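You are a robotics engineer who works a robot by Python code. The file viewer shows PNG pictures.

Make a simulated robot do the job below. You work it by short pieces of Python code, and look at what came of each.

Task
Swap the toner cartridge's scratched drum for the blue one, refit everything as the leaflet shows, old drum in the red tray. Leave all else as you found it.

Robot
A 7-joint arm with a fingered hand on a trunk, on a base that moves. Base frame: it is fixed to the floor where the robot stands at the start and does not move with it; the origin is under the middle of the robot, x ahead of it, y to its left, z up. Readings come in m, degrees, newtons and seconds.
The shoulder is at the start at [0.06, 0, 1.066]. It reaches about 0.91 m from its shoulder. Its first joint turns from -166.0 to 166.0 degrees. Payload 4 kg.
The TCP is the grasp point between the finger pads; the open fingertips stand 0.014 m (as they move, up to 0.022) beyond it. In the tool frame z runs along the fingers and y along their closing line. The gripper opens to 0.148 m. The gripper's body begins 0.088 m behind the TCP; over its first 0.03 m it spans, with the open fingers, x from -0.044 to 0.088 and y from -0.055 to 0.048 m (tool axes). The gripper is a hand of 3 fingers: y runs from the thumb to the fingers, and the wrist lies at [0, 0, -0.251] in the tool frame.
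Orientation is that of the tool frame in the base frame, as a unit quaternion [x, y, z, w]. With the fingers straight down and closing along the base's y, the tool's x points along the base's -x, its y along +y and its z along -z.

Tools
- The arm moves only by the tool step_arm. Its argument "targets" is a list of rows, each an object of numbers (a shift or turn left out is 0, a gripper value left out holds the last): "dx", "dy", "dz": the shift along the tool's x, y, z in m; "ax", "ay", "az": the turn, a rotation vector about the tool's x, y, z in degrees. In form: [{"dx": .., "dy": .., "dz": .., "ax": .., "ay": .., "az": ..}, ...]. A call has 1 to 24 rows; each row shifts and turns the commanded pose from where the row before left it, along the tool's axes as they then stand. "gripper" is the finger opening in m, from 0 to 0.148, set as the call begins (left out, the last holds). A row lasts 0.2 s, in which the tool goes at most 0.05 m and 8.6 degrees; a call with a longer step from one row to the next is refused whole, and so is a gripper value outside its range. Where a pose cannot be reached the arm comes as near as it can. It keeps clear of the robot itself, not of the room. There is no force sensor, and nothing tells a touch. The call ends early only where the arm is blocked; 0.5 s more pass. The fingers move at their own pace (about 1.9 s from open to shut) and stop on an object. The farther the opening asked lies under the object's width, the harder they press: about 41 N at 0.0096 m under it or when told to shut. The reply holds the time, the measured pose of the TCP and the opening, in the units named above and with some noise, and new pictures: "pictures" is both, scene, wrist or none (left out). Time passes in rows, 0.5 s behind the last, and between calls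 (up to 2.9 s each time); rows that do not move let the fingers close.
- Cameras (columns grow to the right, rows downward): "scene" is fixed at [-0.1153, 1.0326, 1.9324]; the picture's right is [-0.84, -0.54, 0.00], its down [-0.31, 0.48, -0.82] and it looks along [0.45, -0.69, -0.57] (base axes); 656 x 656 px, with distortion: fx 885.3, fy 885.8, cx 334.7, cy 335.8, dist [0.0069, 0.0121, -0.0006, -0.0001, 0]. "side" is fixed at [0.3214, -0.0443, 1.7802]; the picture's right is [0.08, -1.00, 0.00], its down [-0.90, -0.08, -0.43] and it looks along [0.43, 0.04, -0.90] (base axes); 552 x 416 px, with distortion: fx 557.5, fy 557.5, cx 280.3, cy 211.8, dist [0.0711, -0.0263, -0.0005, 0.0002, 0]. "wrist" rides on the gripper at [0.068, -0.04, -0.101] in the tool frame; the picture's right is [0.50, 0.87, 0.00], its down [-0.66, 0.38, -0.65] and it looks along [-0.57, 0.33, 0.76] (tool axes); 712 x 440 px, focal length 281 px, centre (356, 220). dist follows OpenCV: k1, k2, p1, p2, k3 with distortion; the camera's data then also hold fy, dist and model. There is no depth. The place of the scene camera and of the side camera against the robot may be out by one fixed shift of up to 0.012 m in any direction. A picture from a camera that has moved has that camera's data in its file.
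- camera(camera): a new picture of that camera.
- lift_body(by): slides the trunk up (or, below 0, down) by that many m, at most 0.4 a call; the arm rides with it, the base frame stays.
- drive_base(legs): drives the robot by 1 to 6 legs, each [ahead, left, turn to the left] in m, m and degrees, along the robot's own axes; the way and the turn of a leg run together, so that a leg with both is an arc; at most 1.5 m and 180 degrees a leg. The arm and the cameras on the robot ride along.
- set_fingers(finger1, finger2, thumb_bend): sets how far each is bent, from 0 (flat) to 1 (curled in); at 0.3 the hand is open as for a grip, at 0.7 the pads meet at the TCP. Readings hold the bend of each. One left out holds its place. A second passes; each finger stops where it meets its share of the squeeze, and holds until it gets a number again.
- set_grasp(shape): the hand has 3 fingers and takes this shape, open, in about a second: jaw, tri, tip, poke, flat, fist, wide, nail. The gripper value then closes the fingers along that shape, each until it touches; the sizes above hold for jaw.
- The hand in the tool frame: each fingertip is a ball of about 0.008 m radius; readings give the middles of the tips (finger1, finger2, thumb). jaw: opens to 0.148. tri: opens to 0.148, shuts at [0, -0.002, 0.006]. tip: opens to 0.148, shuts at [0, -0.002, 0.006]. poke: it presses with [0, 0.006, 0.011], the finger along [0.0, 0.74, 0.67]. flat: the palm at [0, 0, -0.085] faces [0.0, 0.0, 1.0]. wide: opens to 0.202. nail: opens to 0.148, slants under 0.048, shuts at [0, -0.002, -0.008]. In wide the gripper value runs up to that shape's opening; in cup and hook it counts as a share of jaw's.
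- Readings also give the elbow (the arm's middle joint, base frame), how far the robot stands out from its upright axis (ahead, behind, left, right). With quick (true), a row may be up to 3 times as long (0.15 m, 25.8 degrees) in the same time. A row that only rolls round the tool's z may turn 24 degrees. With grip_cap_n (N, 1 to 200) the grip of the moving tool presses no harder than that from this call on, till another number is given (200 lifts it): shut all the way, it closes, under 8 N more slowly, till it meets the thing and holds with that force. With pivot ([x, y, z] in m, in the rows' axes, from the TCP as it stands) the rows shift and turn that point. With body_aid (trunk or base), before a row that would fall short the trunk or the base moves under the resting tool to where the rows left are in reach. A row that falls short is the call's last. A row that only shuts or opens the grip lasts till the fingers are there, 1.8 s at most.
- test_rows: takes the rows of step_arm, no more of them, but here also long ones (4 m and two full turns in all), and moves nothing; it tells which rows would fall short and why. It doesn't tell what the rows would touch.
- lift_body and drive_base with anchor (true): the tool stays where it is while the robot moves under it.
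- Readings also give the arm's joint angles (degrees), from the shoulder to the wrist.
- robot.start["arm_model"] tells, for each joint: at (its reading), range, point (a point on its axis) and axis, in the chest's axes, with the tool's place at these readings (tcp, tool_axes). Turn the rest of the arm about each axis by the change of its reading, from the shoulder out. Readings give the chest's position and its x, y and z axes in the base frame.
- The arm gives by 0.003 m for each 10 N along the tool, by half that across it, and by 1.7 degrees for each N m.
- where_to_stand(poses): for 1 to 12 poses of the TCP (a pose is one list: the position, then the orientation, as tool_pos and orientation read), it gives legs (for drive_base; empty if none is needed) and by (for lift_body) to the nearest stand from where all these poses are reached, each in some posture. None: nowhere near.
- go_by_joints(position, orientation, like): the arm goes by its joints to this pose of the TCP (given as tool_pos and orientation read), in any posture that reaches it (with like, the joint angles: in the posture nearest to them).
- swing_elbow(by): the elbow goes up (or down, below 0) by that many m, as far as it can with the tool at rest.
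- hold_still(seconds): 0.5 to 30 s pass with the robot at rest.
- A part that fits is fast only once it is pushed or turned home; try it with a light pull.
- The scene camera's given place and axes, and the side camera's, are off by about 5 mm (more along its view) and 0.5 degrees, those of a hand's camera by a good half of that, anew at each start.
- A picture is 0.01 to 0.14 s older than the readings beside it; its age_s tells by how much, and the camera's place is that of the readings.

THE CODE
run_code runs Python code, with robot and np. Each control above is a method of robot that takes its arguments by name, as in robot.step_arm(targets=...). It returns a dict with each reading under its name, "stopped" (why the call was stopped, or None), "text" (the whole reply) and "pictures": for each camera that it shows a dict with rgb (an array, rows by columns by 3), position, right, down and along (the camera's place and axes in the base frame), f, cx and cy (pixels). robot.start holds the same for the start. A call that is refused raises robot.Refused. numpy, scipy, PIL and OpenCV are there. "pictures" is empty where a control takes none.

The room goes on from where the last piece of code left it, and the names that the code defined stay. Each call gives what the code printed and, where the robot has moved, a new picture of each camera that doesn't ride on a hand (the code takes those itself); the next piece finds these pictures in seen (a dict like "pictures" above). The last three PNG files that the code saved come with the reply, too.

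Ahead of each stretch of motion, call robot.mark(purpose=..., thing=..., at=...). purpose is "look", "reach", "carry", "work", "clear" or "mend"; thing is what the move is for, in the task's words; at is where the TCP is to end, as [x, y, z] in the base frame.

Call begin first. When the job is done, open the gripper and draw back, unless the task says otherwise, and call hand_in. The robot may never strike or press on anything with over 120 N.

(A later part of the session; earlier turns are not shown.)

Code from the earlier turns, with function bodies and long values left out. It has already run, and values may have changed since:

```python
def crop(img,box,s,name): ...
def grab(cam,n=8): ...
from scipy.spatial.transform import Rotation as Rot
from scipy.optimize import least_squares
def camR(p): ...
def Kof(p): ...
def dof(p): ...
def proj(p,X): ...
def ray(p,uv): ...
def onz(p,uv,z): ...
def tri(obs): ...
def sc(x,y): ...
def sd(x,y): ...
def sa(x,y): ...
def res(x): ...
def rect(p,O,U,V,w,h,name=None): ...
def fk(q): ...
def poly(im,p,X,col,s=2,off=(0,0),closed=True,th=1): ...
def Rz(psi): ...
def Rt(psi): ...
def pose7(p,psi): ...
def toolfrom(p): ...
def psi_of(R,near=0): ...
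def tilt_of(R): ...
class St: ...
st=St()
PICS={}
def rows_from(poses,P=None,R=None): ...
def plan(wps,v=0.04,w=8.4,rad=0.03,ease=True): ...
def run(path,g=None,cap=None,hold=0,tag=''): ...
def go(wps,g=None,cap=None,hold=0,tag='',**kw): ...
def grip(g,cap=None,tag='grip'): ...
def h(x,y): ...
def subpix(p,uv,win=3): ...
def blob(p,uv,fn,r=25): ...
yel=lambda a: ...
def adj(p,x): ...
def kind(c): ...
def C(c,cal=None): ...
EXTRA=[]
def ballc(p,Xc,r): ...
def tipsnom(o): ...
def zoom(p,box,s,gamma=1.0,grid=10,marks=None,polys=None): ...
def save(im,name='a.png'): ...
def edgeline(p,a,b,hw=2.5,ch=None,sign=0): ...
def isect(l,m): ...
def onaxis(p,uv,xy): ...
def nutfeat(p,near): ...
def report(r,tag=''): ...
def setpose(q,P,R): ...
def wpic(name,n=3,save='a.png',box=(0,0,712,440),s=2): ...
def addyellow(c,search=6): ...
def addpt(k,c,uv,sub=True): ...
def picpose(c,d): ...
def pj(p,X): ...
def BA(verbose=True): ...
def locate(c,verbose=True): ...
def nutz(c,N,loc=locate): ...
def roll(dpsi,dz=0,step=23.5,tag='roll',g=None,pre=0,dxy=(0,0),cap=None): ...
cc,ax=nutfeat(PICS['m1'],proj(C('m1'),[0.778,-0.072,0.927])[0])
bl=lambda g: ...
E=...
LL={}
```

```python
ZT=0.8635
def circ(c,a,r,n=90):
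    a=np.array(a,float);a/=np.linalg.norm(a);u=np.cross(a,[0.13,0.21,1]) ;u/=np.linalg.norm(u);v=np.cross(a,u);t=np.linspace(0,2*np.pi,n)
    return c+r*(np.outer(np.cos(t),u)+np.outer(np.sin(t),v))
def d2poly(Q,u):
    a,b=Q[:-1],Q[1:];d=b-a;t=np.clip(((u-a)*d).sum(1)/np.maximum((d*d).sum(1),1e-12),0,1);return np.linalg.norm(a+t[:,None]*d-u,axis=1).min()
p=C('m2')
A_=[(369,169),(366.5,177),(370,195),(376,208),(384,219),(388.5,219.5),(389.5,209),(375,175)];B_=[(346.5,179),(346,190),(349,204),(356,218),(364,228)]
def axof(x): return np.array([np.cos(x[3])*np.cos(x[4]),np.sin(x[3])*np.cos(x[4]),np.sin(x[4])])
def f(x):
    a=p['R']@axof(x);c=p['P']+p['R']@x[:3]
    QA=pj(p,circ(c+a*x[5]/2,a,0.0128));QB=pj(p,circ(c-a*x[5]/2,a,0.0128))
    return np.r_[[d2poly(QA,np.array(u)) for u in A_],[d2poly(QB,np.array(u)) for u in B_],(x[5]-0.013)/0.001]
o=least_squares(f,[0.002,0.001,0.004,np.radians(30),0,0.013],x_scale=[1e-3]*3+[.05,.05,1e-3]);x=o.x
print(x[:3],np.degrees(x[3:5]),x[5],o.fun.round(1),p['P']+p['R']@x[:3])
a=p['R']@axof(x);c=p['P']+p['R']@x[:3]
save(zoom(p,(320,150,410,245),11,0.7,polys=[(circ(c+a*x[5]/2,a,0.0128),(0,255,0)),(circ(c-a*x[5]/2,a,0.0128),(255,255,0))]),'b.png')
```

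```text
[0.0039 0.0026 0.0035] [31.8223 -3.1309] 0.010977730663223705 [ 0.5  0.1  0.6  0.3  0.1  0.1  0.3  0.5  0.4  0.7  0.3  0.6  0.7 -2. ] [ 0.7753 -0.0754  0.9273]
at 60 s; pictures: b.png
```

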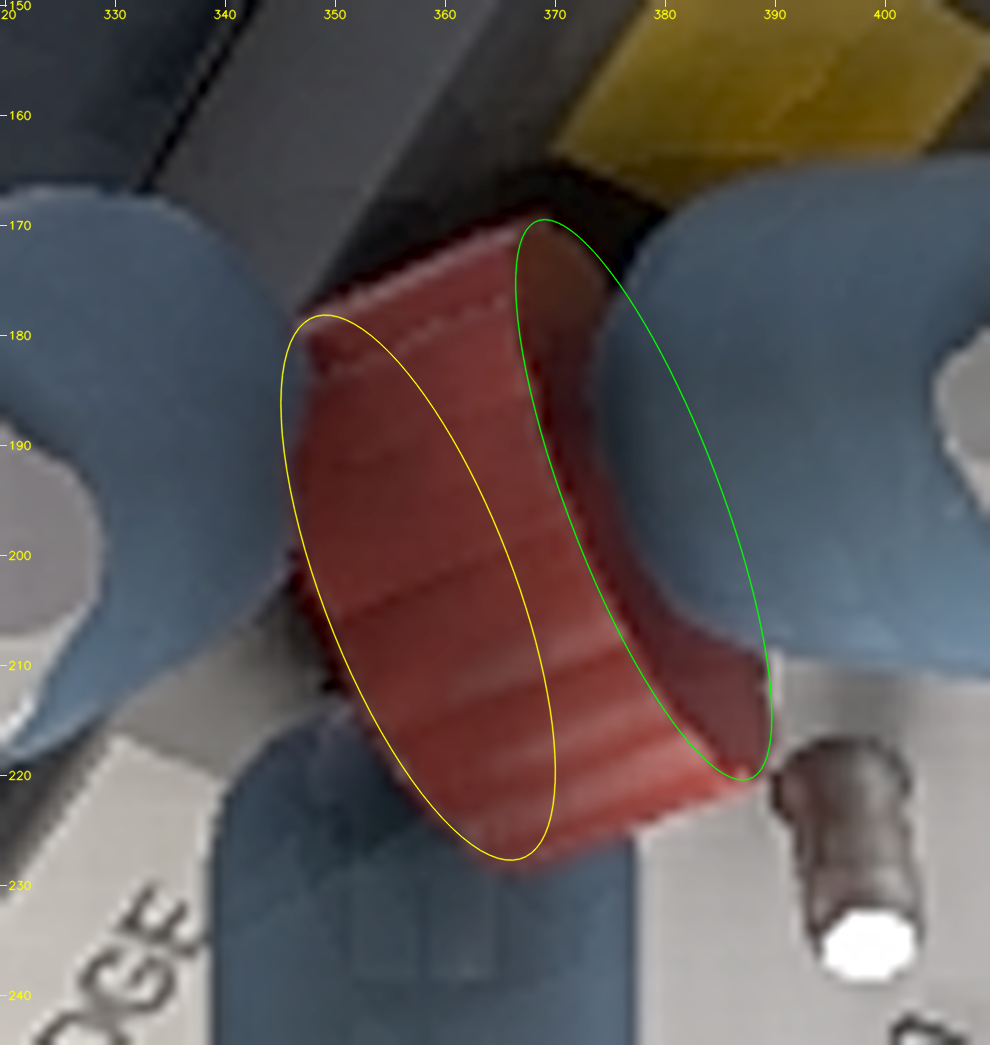

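```python
st.tl=np.zeros(2)
def Rfull(a): return Rot.from_rotvec([a[4],a[5],0],degrees=True).as_matrix()@Rt(a[3])
def lean(az,deg): return deg*np.array([-np.sin(np.radians(az)),np.cos(np.radians(az))])
def plan(wps,v=0.04,w=8.3,rad=0.03,ease=True):
    """wps: (xyz,psi[,speed[,tilt]])"""
    X=[np.r_[st.P,st.psi,st.tl]];V=[]
    for a in wps:
        X.append(np.r_[np.array(a[0],float),a[1],a[3] if len(a)>3 else (0,0)]);V.append(a[2] if len(a)>2 and a[2] else v)
    X=np.array(X);D=[X[0]];VV=[]
    L=[np.linalg.norm((X[i+1]-X[i])[:3]) for i in range(len(X)-1)]
    cur=X[0]
    for i in range(len(X)-1):
        if i<len(X)-2:
            rr=min(rad,0.45*L[i],0.45*L[i+1])
            a=X[i+1]+(X[i]-X[i+1])*(rr/max(L[i],1e-9)); b=X[i+1]+(X[i+2]-X[i+1])*(rr/max(L[i+1],1e-9))
        else: a=b=X[i+1]
        for s in np.linspace(0,1,41)[1:]: D.append(cur+(a-cur)*s);VV.append(V[i])
        if i<len(X)-2:
            for s in np.linspace(0,1,21)[1:]: D.append((1-s)**2*a+2*s*(1-s)*X[i+1]+s*s*b);VV.append(V[i]*(1-s)+V[i+1]*s)
        cur=b
    D=np.array(D);dD=np.diff(D,axis=0)
    RR=Rot.from_matrix([Rfull(a) for a in D]);ang=np.degrees((RR[:-1].inv()*RR[1:]).magnitude())
    c=np.maximum(np.linalg.norm(dD[:,:3],axis=1)/np.array(VV),ang/w)
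    T=np.r_[0,np.cumsum(c+1e-9)];tot=T[-1]
    if ease and tot>2.5:
        n=int(np.ceil(tot+1.0)); wt=np.ones(n);wt[0]=wt[-1]=0.5
    else:
        n=max(1,int(np.ceil(tot-1e-4)));wt=np.ones(n)
    ts=np.cumsum(wt)/wt.sum()*tot
    return np.array([[np.interp(t,T,D[:,k]) for k in range(6)] for t in ts])
def run(path,g=None,cap=None,hold=0,tag='',pre=0):
    path=[np.r_[a,st.tl] if len(a)==4 else np.array(a) for a in path]
    path=[np.r_[st.P,st.psi,st.tl]]*pre+path+[path[-1]]*hold
    poses=[(a[:3].copy(),Rfull(a)) for a in path]
    n=len(poses);k=int(np.ceil(n/24));sz=int(np.ceil(n/k))
    for i in range(0,n,sz):
        ch=poses[i:i+sz];kw={}
        if i==0:
            if g is not None: kw['gripper']=float(g);st.g=g
            if cap is not None: kw['grip_cap_n']=cap
        r=robot.step_arm(targets=rows_from(ch),**kw)
        st.P,st.R=ch[-1];e=path[i:i+sz][-1];st.psi=e[3];st.tl=e[4:6].copy()
        if r['stopped']: break
    return report(r,tag+' (%d rows)'%n)
def go(wps,g=None,cap=None,hold=0,tag='',pre=0,**kw): return run(plan(wps,**kw),g,cap,hold,tag,pre)
def test(wps,**kw):
    path=plan(wps,**kw);path=path[np.unique(np.linspace(0,len(path)-1,min(len(path),24)).round().astype(int))]
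    print(robot.test_rows(targets=rows_from([(a[:3],Rfull(a)) for a in path]))['text'])
TL=lean(-85.4,42)
test([((0.785,-0.071,0.965),85),((0.855,-0.03,0.965),-40,None,TL*0.6),((0.855,-0.02,ZT+0.019),-55.4,0.015,TL)])
robot.mark(purpose="carry",thing="right red nut, to the bench behind the cartridge",at=[0.855,-0.02,ZT+0.019])
go([((0.779,-0.0718,0.955),94.6)],v=0.009)
_=wpic('m3',box=(206,90,506,330),s=4)
```

```text
every row is in reach
fingertips at the last pose, as now bent (base frame): [[0.853, -0.004, 0.89], [0.867, -0.021, 0.875], [0.842, -0.023, 0.874]]
 (4 rows) t 61.7 stop None P [ 0.7779 -0.0727  0.9558] psi 94.64 tilt [-0.2  -0.13] err mm [-1.1 -0.9  0.8] fk err [-0.4  1.   0.8] open 0.0179
   J [40.3, 41.9, 76.3, 109.3, -45.0, 67.0, -131.4] tips [[0.0146, 0.0085, 0.0044], [-0.0122, 0.0074, 0.0043], [0.0006, -0.0151, 0.0046]] chest z 1.0657
at 62 s; pictures: scene, side, a.png
```

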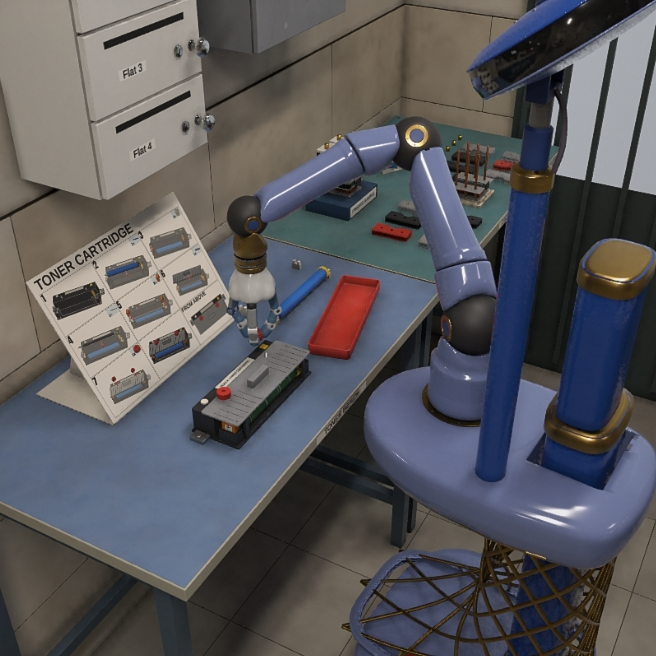

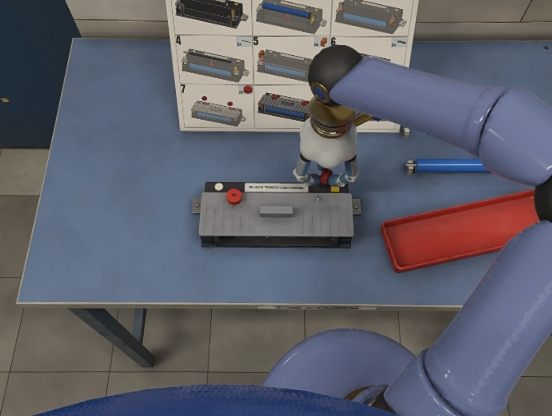

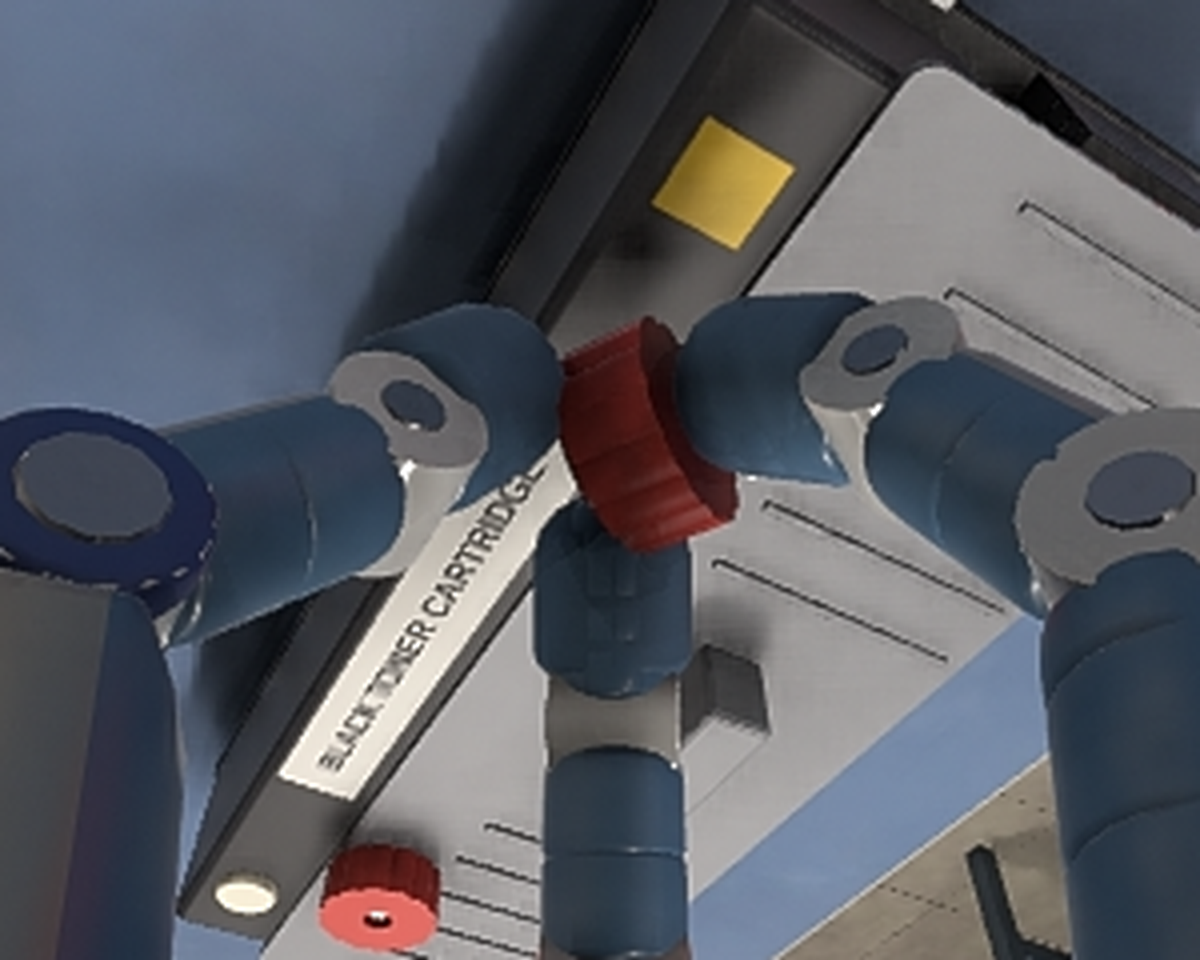

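```python
go([((0.80,-0.062,0.968),60),((0.853,-0.025,0.945),-45,None,TL*0.8),((0.853,-0.02,ZT+0.028),-55.4,0.015,TL)],rad=0.02)
_=wpic('m4')
```

```text
(22 rows) t 66.6 stop None P [ 0.8524 -0.02    0.893 ] psi -47.52 tilt [-3.2 38.3] err mm [-0.6  0.   1.5] fk err [0.6 1.9 0. ] open 0.0168
   J [36.3, 54.6, 51.9, 96.8, 3.0, 45.3, -35.4] tips [[0.0144, 0.0083, 0.0063], [-0.0136, 0.0085, 0.0056], [0.0006, -0.0155, 0.0062]] chest z 1.0667
at 67 s; pictures: scene, side, a.png
```

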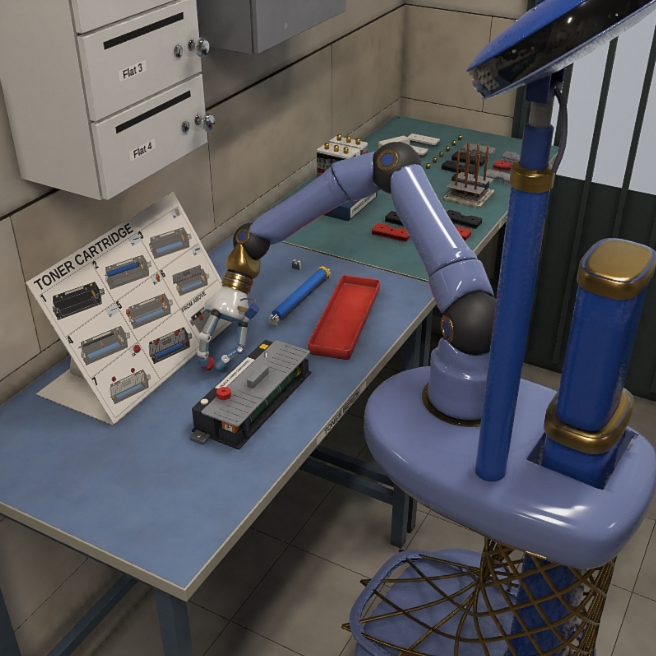

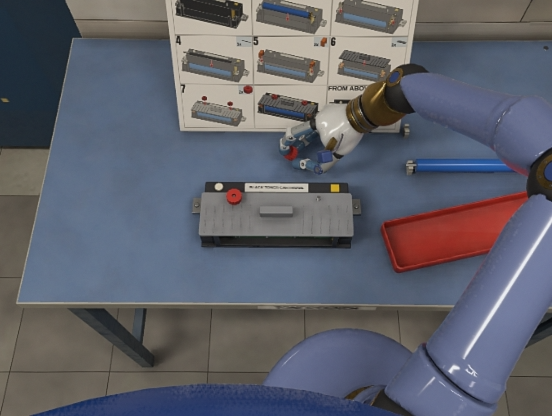

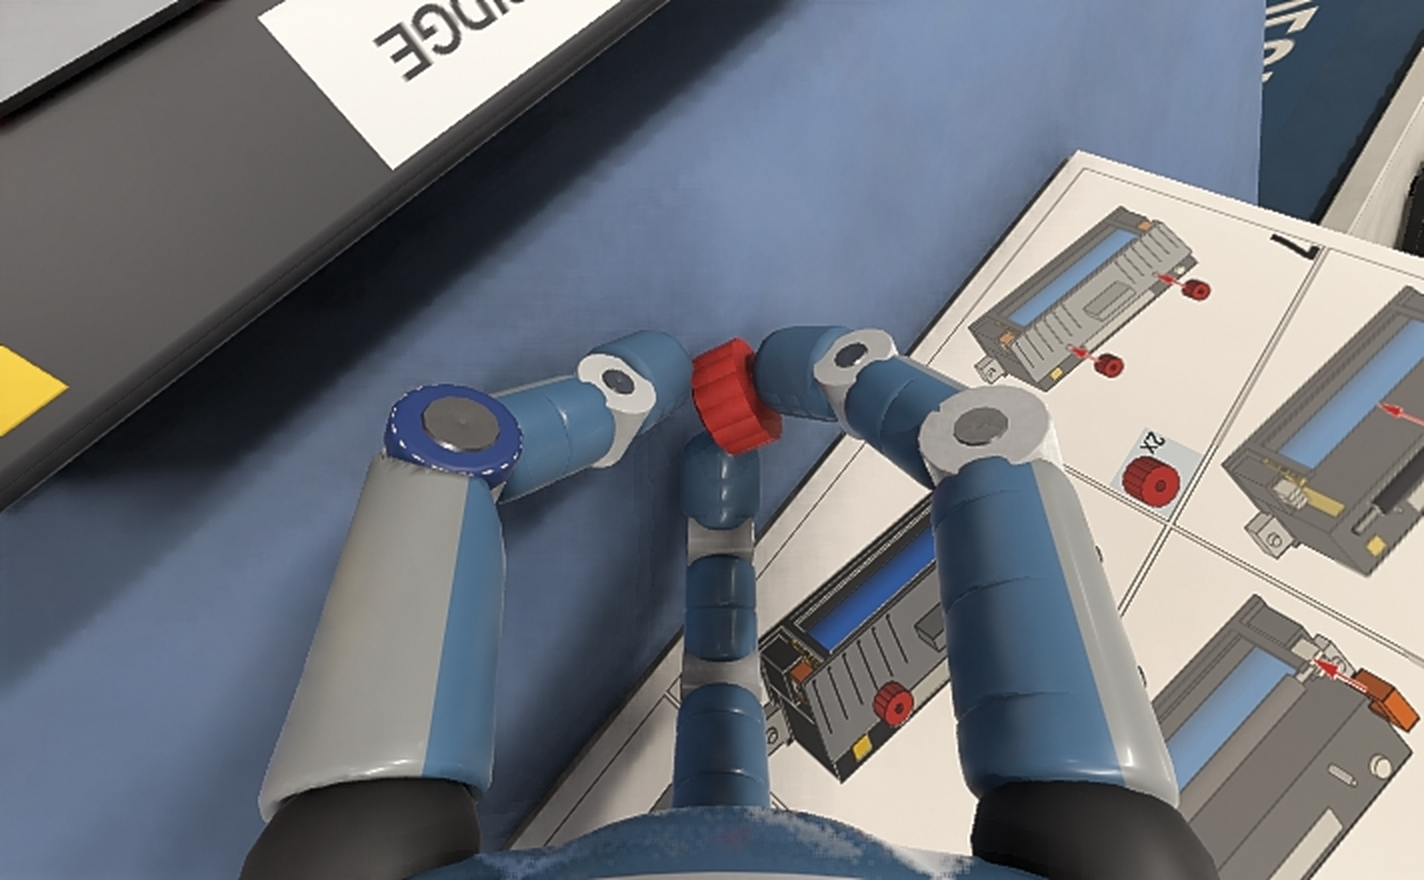

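```python
addpt('labF','m4',h(258,17));addpt('labB','m4',h(393,170));addpt('leafLB','m4',h(1077,151));addpt('yBL','m4',h(69,386))
addpt('labF','n6',h(641,334));addpt('labB','n6',h(609,276));addyellow('n6')
addpt('labLB','n6',h(279,411));addpt('labLF','n6',h(324,453));addpt('white','n6',h(192,477),False)
addpt('screwR','n6',h(941,168),False)
def m_(x,y): return (206+x/4-.5,90+y/4-.5)
addyellow('m3');addpt('labLB','m3',m_(277,774));addpt('labLF','m3',m_(349,800));addpt('white','m3',m_(246,895),False)
addpt('studL','n6',h(299,532),False);addpt('studL','m3',m_(378,916),False);addpt('studL','n2',h(533,669),False)
EXTRA[:]=[lambda cal,X: np.array([(X['rib1'][2]-0.9185)/0.001])]
XP=BA();NR=XP['studR'].copy()
print(onz(C('m4'),h(900,375),ZT),onz(C('m4'),h(520,835),ZT))
```

```text
w [-0.57 -1.51 -2.97] [ 0.04  0.36 -0.02] +- [0.33 1.11 1.4 ] [0.09 0.08 0.11]
S [ 3.77  7.11 -0.93] [-0.23 -0.05  0.38] +- [7.01 8.75 8.6 ] [0.27 0.23 0.29]
D [-3.54  6.83  7.69] [0.28 0.13 0.24] +- [5.79 6.29 4.97] [0.36 0.32 0.17]
m3 [ 0.7781 -0.072   0.956 ] [0.1 0.7 0.2] [ 0.01 -0.    0.01]
m4 [ 0.8525 -0.0186  0.8928] [ 0.1  1.4 -0.3] [ 0.01 -0.    0.01]
n0 [ 0.7494 -0.0658  0.9314] [-0.1 -0.2  1.5] [-0.  0. -0.]
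n1 [ 0.7487 -0.0652  0.931 ] [-0.  -0.3  0.2] [-0.   -0.   -0.01]
n2 [ 0.7506 -0.0677  0.9318] [ 0.3 -0.7  0.2] [-0.01 -0.   -0.01]
n6 [ 0.7499 -0.0659  0.94  ] [ 0.2 -0.2 -0.4] [-0.02  0.01 -0.02]
w0 [ 0.2667 -0.2133  1.0998] [-0.   0.1 -0. ] [0.   0.   0.01]
w1 [ 0.5826 -0.3924  1.1007] [0.1 0.1 0.2] [ 0.01 -0.02  0.  ]
w2 [ 0.719  -0.1584  1.0399] [-0.2 -0.1 -0.1] [ 0.    0.01 -0.01]
w3 [ 0.7518 -0.0974  0.9952] [-0.5  0.2 -0.3] [0.   0.01 0.  ]
w4 [ 0.7489 -0.0676  0.9573] [ 0.3 -0.6 -0.1] [ 0.01 -0.01  0.02]
w5 [ 0.7496 -0.0656  0.9304] [-0.4  0.4  0.1] [0. 0. 0.]
yFR [ 0.7689 -0.1018  0.9128] {'w2': (0.1, -0.0), 'w3': (-0.1, -0.1), 'w4': (-0.0, -0.0), 'w5': (-0.1, -0.0), 'n0': (0.1, -0.0), 'n1': (0.0, 0.1), 'n2': (0.0, 0.0), 'n6': (0.0, 0.1), 'm3': (0.0, -0.2)}
yFL [ 0.7677 -0.0878  0.9129] {'w2': (0.0, 0.1), 'w3': (0.1, 0.0), 'w4': (0.1, -0.1), 'w5': (-0.0, 0.1), 'n0': (-0.0, 0.0), 'n1': (-0.0, -0.1), 'n2': (0.1, 0.0), 'n6': (-0.0, -0.0), 'm3': (-0.0, 0.0)}
yBL [ 0.7818 -0.0866  0.913 ] {'w2': (-0.2, 0.1), 'w3': (-0.1, 0.1), 'w4': (-0.1, -0.0), 'w5': (-0.0, -0.1), 'n0': (-0.1, -0.1), 'n1': (-0.3, 0.5), 'n2': (0.1, 0.0), 'm4': (0.0, -0.0), 'n6': (-0.0, -0.1), 'm3': (-0.0, 0.0)}
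yBR [ 0.783  -0.1007  0.913 ] {'w2': (0.1, -0.1), 'w3': (-0.1, 0.0), 'w4': (0.0, 0.0), 'w5': (0.1, 0.1), 'n0': (0.1, 0.0), 'n1': (0.0, -0.2), 'n2': (-0.2, -0.1), 'n6': (0.1, -0.0), 'm3': (-0.0, 0.1)}
labF [ 0.7633 -0.0485  0.9131] {'w2': (0.1, -0.4), 'w3': (-0.0, -0.1), 'w4': (0.0, 0.0), 'n1': (0.5, 0.0), 'm4': (-0.3, 0.0), 'n6': (-0.3, -0.2)}
labB [ 0.7803 -0.047   0.913 ] {'w2': (-0.2, -0.4), 'w3': (-0.2, -0.0), 'w4': (0.3, 0.3), 'n1': (0.5, 0.0), 'm4': (0.0, 0.1), 'n6': (-0.0, -0.0)}
leafRB [ 0.9316 -0.2139  0.8666] {'w2': (-0.2, -0.1), 'w3': (-0.1, -0.2), 'S': (0.6, -0.3), 'D': (-0.1, -0.6)}
yc [ 0.7755 -0.0942  0.9133] {'w1': (0.2, -0.4), 'w2': (0.3, 0.3), 'w3': (0.2, 0.1), 'w4': (0.0, 0.0), 'w0': (0.3, -0.0), 'S': (0.3, 0.2), 'D': (-0.2, 0.1)}
studR [ 0.7491 -0.0666  0.9269] {'w2': (-0.1, 0.1), 'w3': (0.0, -0.2), 'w4': (0.1, 0.1)}
screwR [ 0.7647 -0.1369  0.8708] {'w1': (0.1, 0.7), 'w2': (-0.0, -0.3), 'w4': (-0.5, -0.9), 'D': (0.1, -0.1), 'n2': (0.2, -0.3), 'n6': (-0.0, 0.9)}
white [0.76   0.1063 0.9159] {'w4': (-0.1, 0.2), 'S': (0.1, 0.1), 'D': (0.0, -0.1), 'n6': (0.2, -0.1), 'm3': (-0.3, -0.0)}
rib1 [ 0.7348 -0.0408  0.9168] {'w3': (0.5, -0.1), 'w4': (0.3, 0.2), 'n1': (0.2, -0.2), 'w5': (0.3, 0.0), 'n0': (-0.3, 0.7)}
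axleL [ 0.8521 -0.2232  0.8806] {'w2': (-0.6, -0.4), 'S': (-0.6, 0.0), 'D': (-0.1, 0.0), 'w1': (-0.3, 1.4)}
nutL [0.7382 0.0762 0.9287] {'S': (0.2, 0.1), 'D': (-0.0, -0.2)}
screwL [0.7419 0.148  0.8718] {'S': (-0.2, -0.1), 'D': (0.0, 0.2)}
covFL [0.6666 0.1266 0.915 ] {'S': (-0.1, -0.1), 'D': (0.0, 0.2)}
covFR [ 0.6886 -0.1298  0.9124] {'S': (0.1, 0.0), 'D': (-0.0, -0.1)}
covBL [0.7441 0.1334 0.9173] {'S': (-0.1, -0.1), 'D': (0.0, 0.1)}
baseFL [0.6649 0.1291 0.8657] {'S': (0.0, 0.0), 'D': (-0.0, -0.0)}
trayFL [ 0.6429 -0.2042  0.8894] {'S': (-0.1, -0.0), 'D': (0.0, 0.1)}
trayBL [ 0.7276 -0.1811  0.8869] {'S': (0.1, 0.1), 'D': (-0.0, -0.1)}
trayBR [ 0.8177 -0.4517  0.8854] {'S': (0.0, 0.0), 'D': (-0.0, -0.0)}
rest2L [ 0.9296 -0.2236  0.8852] {'S': (-0.1, -0.1), 'D': (0.0, 0.1)}
rest2R [ 0.9486 -0.4504  0.8855] {'S': (-0.3, -0.2), 'D': (0.0, 0.2)}
leafLB [0.8981 0.2058 0.8658] {'n2': (-0.2, -0.2), 'S': (0.1, 0.2), 'D': (0.1, 0.0), 'm4': (0.1, -0.2)}
labLB [0.7716 0.0623 0.9134] {'n6': (0.0, -0.3), 'm3': (0.2, 0.5)}
labLF [0.755  0.0596 0.9147] {'n6': (0.0, -0.1), 'm3': (0.0, 0.1)}
studL [0.7368 0.0787 0.9268] {'n6': (-0.1, -0.1), 'm3': (0.5, -0.0), 'n2': (-0.1, 0.1)}
[0.9138 0.0676 0.8635] [ 0.927  -0.1268  0.8635]
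at 67 s; pictures: none, as the robot has not moved
```

```python
ZT=0.862
go([((0.853,-0.02,0.8785),-55.4,0.007,TL)])
go([((0.853,-0.02,0.8835),-55.4,0.003,TL)],g=0.040,hold=2)
_=wpic('m5',box=(206,90,506,330),s=4)
```

```text
(2 rows) t 67.3 stop None P [ 0.8519 -0.0191  0.8797] psi -47.45 tilt [-3.2  38.29] err mm [-1.1  0.9  1.2] fk err [-0.1  0.7 -0.3] open 0.0168
   J [36.0, 55.9, 51.1, 97.0, 2.5, 44.1, -36.1] tips [[0.0144, 0.0083, 0.0063], [-0.0136, 0.0085, 0.0056], [0.0006, -0.0155, 0.0062]] chest z 1.0667
 (4 rows) t 68.2 stop None P [ 0.8526 -0.0194  0.8845] psi -47.48 tilt [-3.23 38.28] err mm [-0.4  0.6  1. ] fk err [0.6 1.2 0.4] open 0.0392
   J [36.1, 55.4, 51.4, 96.9, 2.7, 44.5, -35.9] tips [[0.0241, 0.0135, 0.0054], [-0.0237, 0.0144, 0.0054], [-0.0006, -0.0282, 0.0061]] chest z 1.0667
at 68 s; pictures: scene, side, a.png
```

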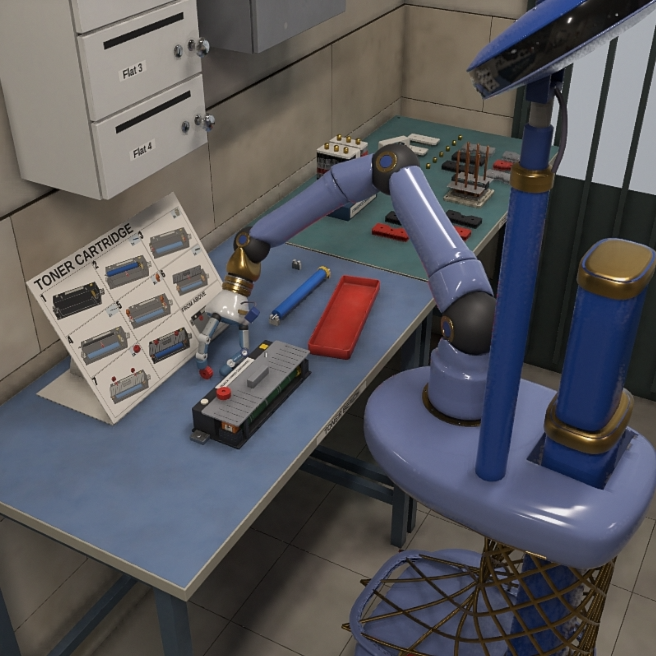

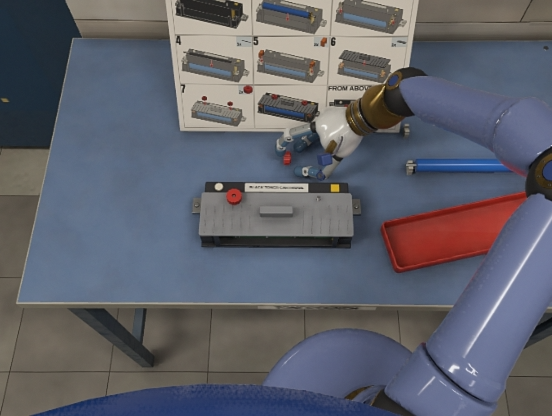

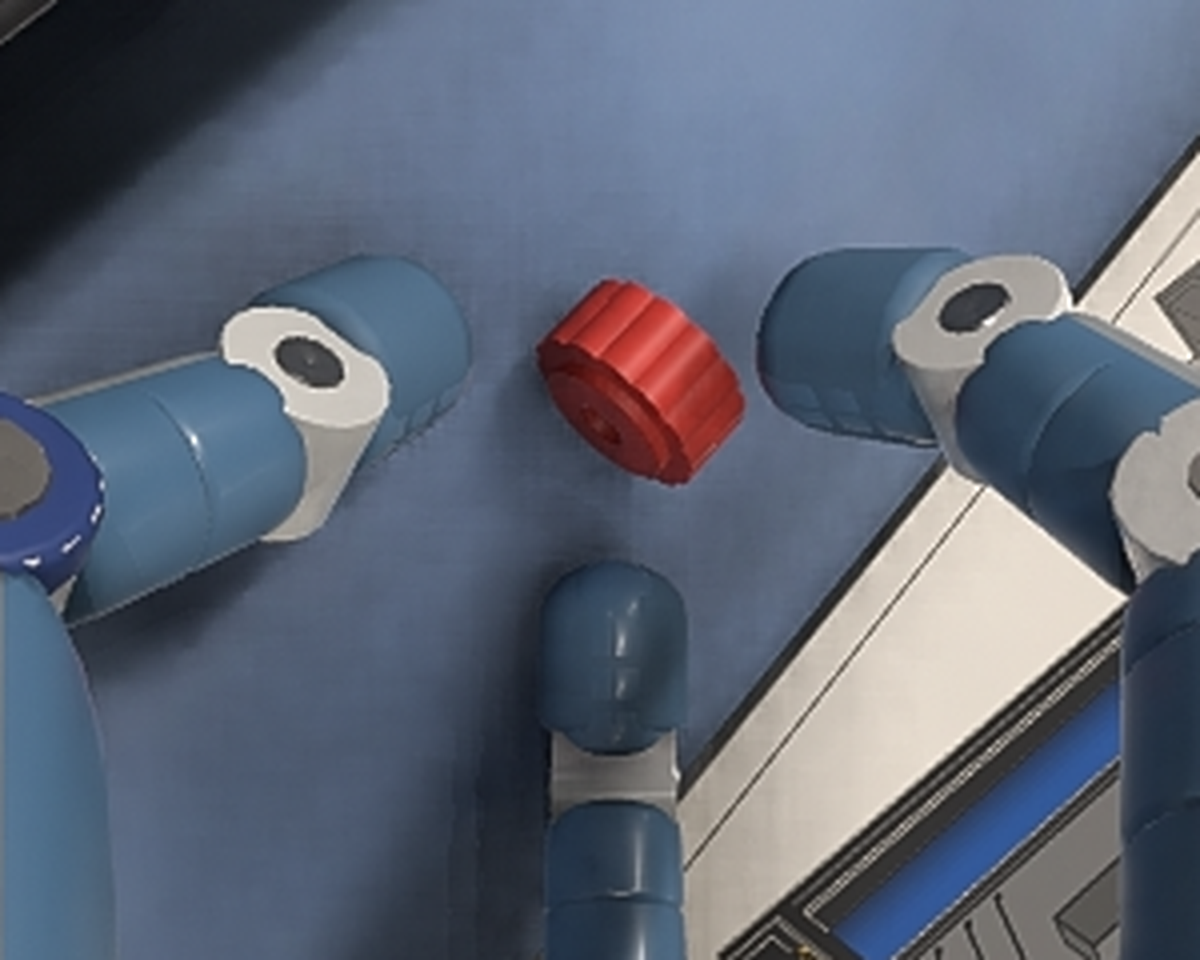

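```python
q=wpic('m6',save=None);print(np.abs(q['rgb'].astype(float)-PICS['m5']['rgb'])[150:220,330:400].mean())
p=C('m6')
S2=grab('scene',6);PICS['S2']=S2;D2=grab('side',6);PICS['D2']=D2
save(zoom(p,(325,150,405,220),13,0.7),'b.png')
save(np.hstack([zoom(S2,(185,345,245,395),12),zoom(D2,(262,135,322,185),12)]),'c.png')
```

```text
6.351972789115647
at 68 s; pictures: b.png, c.png
```

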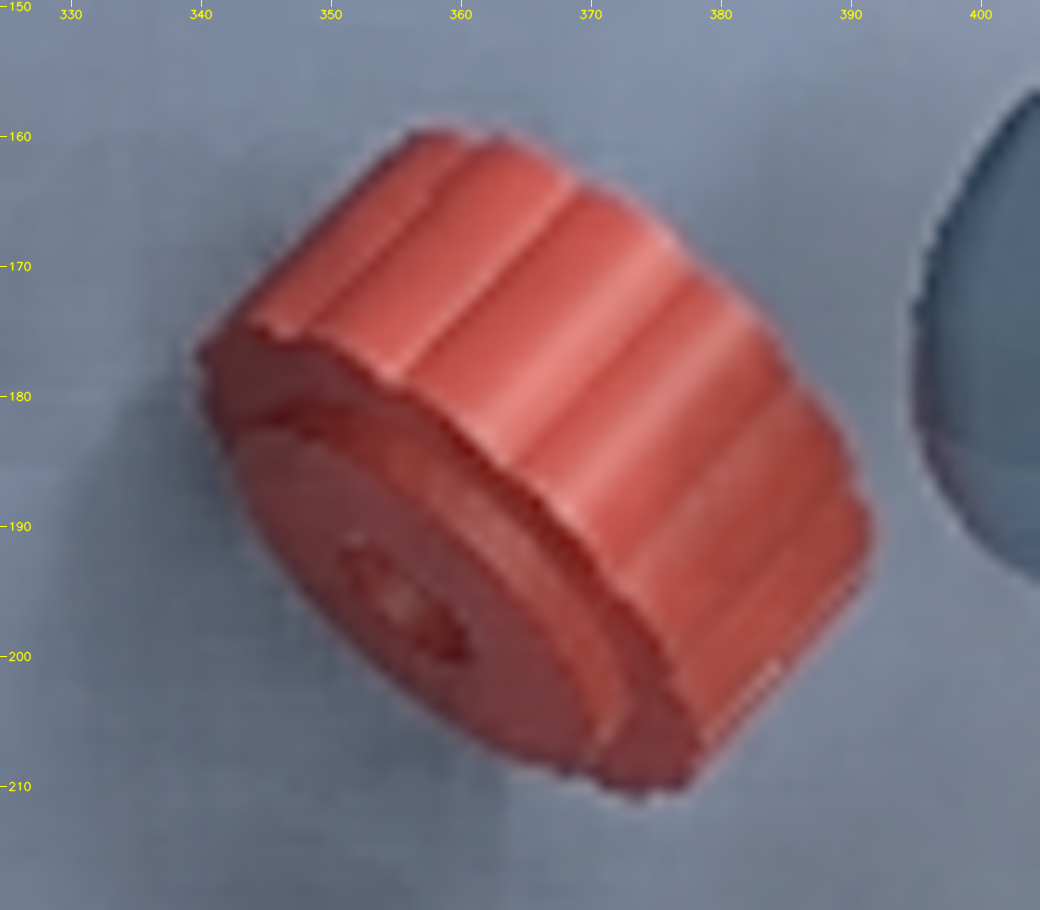

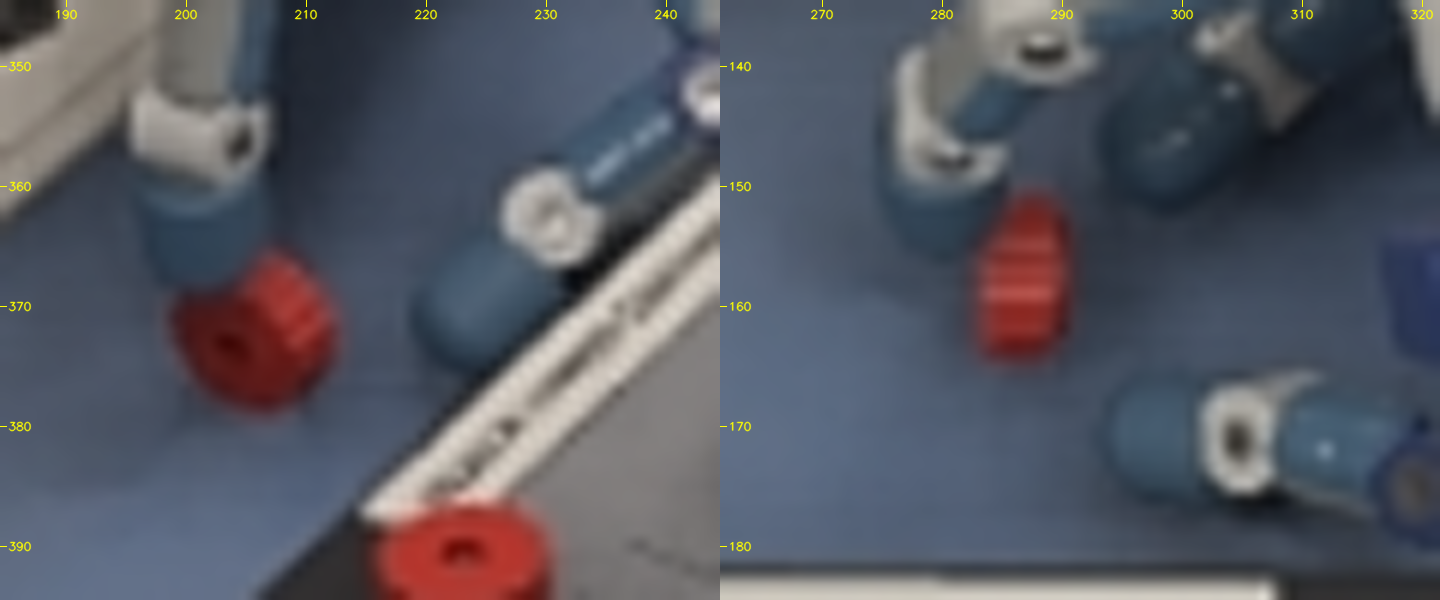

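```python
B_=[(339.5,177),(343,174),(355,178.5),(368,188.5),(377,202),(378.3,209),(373,211)];A_=[(357,159.5),(369,163.5),(381,172.5),(389,184),(392,191)]
def f(x):
    a=axof(x);c=x[:3]
    QA=pj(p,circ(c+a*x[5]/2,a,0.013));QB=pj(p,circ(c-a*x[5]/2,a,0.013))
    return np.r_[[d2poly(QA,np.array(u)) for u in A_],[d2poly(QB,np.array(u)) for u in B_],(x[5]-0.011)/0.001,x[4]/0.02,(proj(C('S2'),c+a*x[5]/2)[0]-(203.7,373.2))]
o=least_squares(f,[0.853,-0.005,0.875,np.radians(94),0,0.011],x_scale=[1e-3]*3+[.05,.05,1e-3]);x=o.x
print(x[:3],np.degrees(x[3:5]),x[5],o.fun.round(1))
print([p['P']+p['R']@t for t in p['tips']])
```

```text
[ 0.8525 -0.0045  0.8726] [94.3218 -0.0616] 0.010680509478862057 [ 0.2  0.3  0.1  0.4  0.3  0.2  0.   0.1  0.5  0.1  0.   0.  -0.3 -0.1  0.5  0.4]
[array([0.8503, 0.0047, 0.899 ]), array([ 0.8773, -0.0236,  0.8715]), array([ 0.8291, -0.0281,  0.8702])]
at 68 s; pictures: none, as the robot has not moved
```

```python
ZT=0.861
robot.mark(purpose="mend",thing="right red nut (tip it flat on the bench)",at=[0.8545,-0.033,0.881])
T2=lean(-85.4,18)
go([((0.853,-0.0165,0.881),-55.4,0.004,T2),((0.8545,-0.033,0.881),-55.4,0.0035,T2)],rad=0.002)
_=wpic('m7',box=(206,90,506,330),s=4)
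```

```text
(9 rows) t 70.5 stop None P [ 0.8543 -0.0321  0.882 ] psi -53.90 tilt [-1.37 17.82] err mm [-0.2  0.9  1. ] fk err [-0.1  0.2  0.6] open 0.0394
   J [18.5, 42.3, 36.9, 96.7, -8.1, 45.6, -18.8] tips [[0.0241, 0.0135, 0.0054], [-0.0237, 0.0144, 0.0054], [-0.0006, -0.0282, 0.0061]] chest z 1.0667
at 70 s; pictures: scene, side, a.png
```

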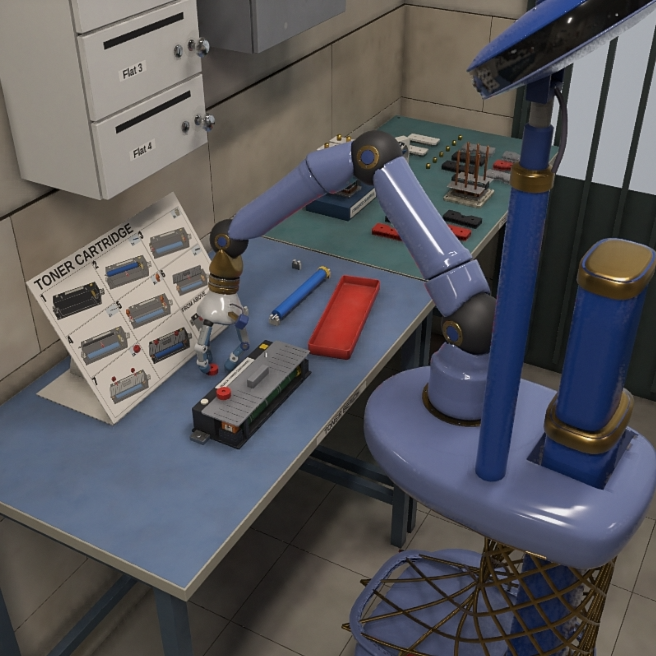

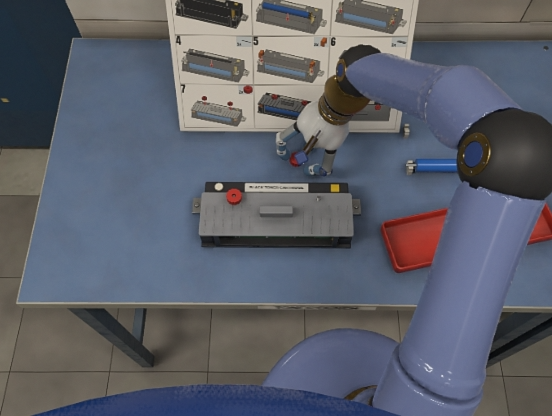

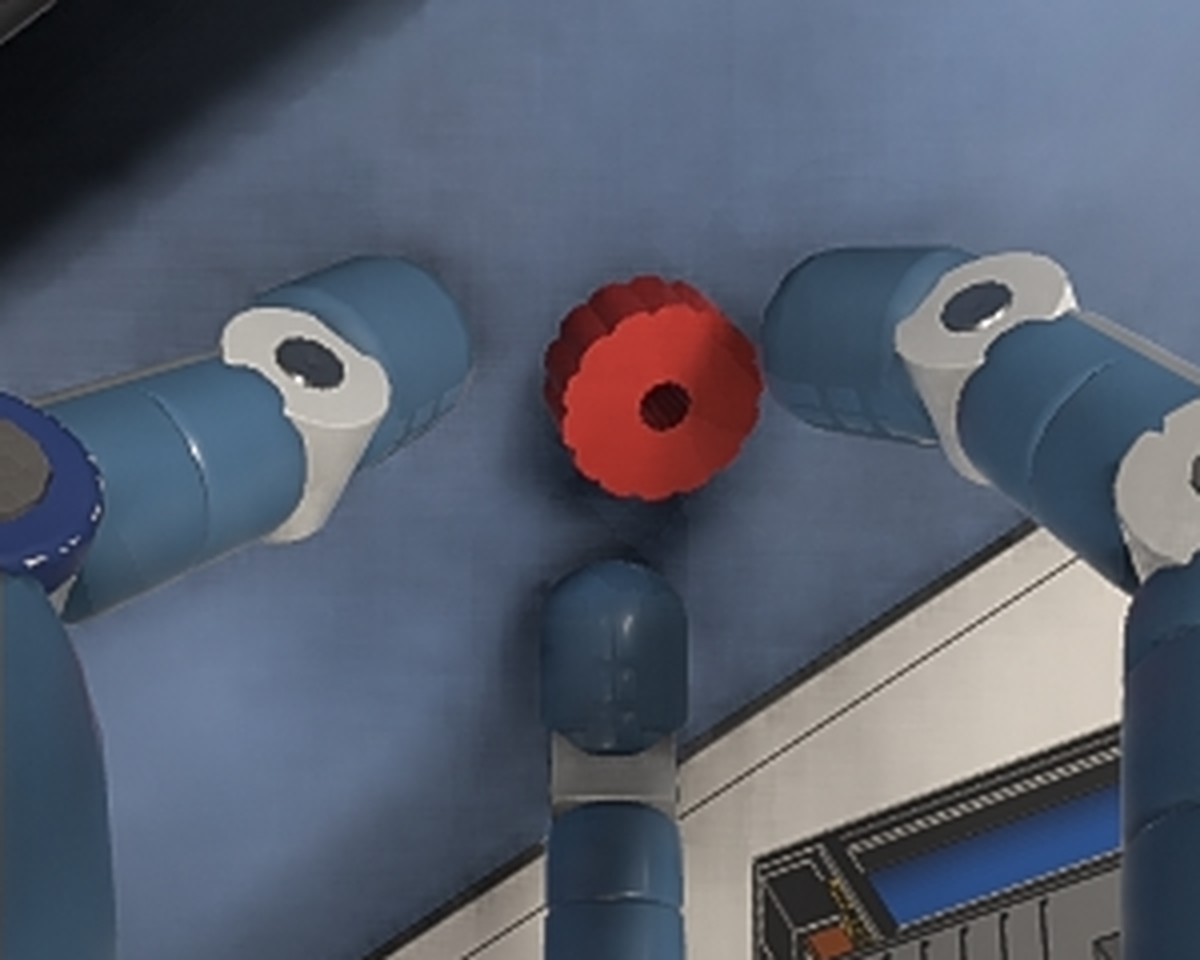

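```python
cc,ax=nutfeat(PICS['m7'],m_(665,406));print(cc);PICS['m7']['nut']=cc
print(onz(C('m7'),cc,ZT+0.0125))
NL=XP['studL'].copy()
robot.mark(purpose="reach",thing="left red nut on the cartridge cover",at=[NL[0],NL[1],0.930])
go([((0.853,-0.030,0.965),-75,0.025,T2*0.3),((0.76,0.062,0.975),-180),((NL[0],NL[1],0.952),-216)],g=0.040,rad=0.035)
_=wpic('l0')
```

```text
[373.3655 191.2029]
[ 0.8547 -0.0216  0.8735]
 (22 rows) t 75.2 stop None P [0.7353 0.0778 0.9516] psi -216.17 tilt [-0.11  0.14] err mm [-1.5 -1.  -0.4] fk err [-0.4  0.4  0.1] open 0.0394
   J [-34.6, 22.3, 0.8, 103.9, -0.2, 53.8, 161.8] tips [[0.0241, 0.0135, 0.0054], [-0.0237, 0.0144, 0.0054], [-0.0006, -0.0282, 0.0061]] chest z 1.0664
at 75 s; pictures: scene, side, a.png
```

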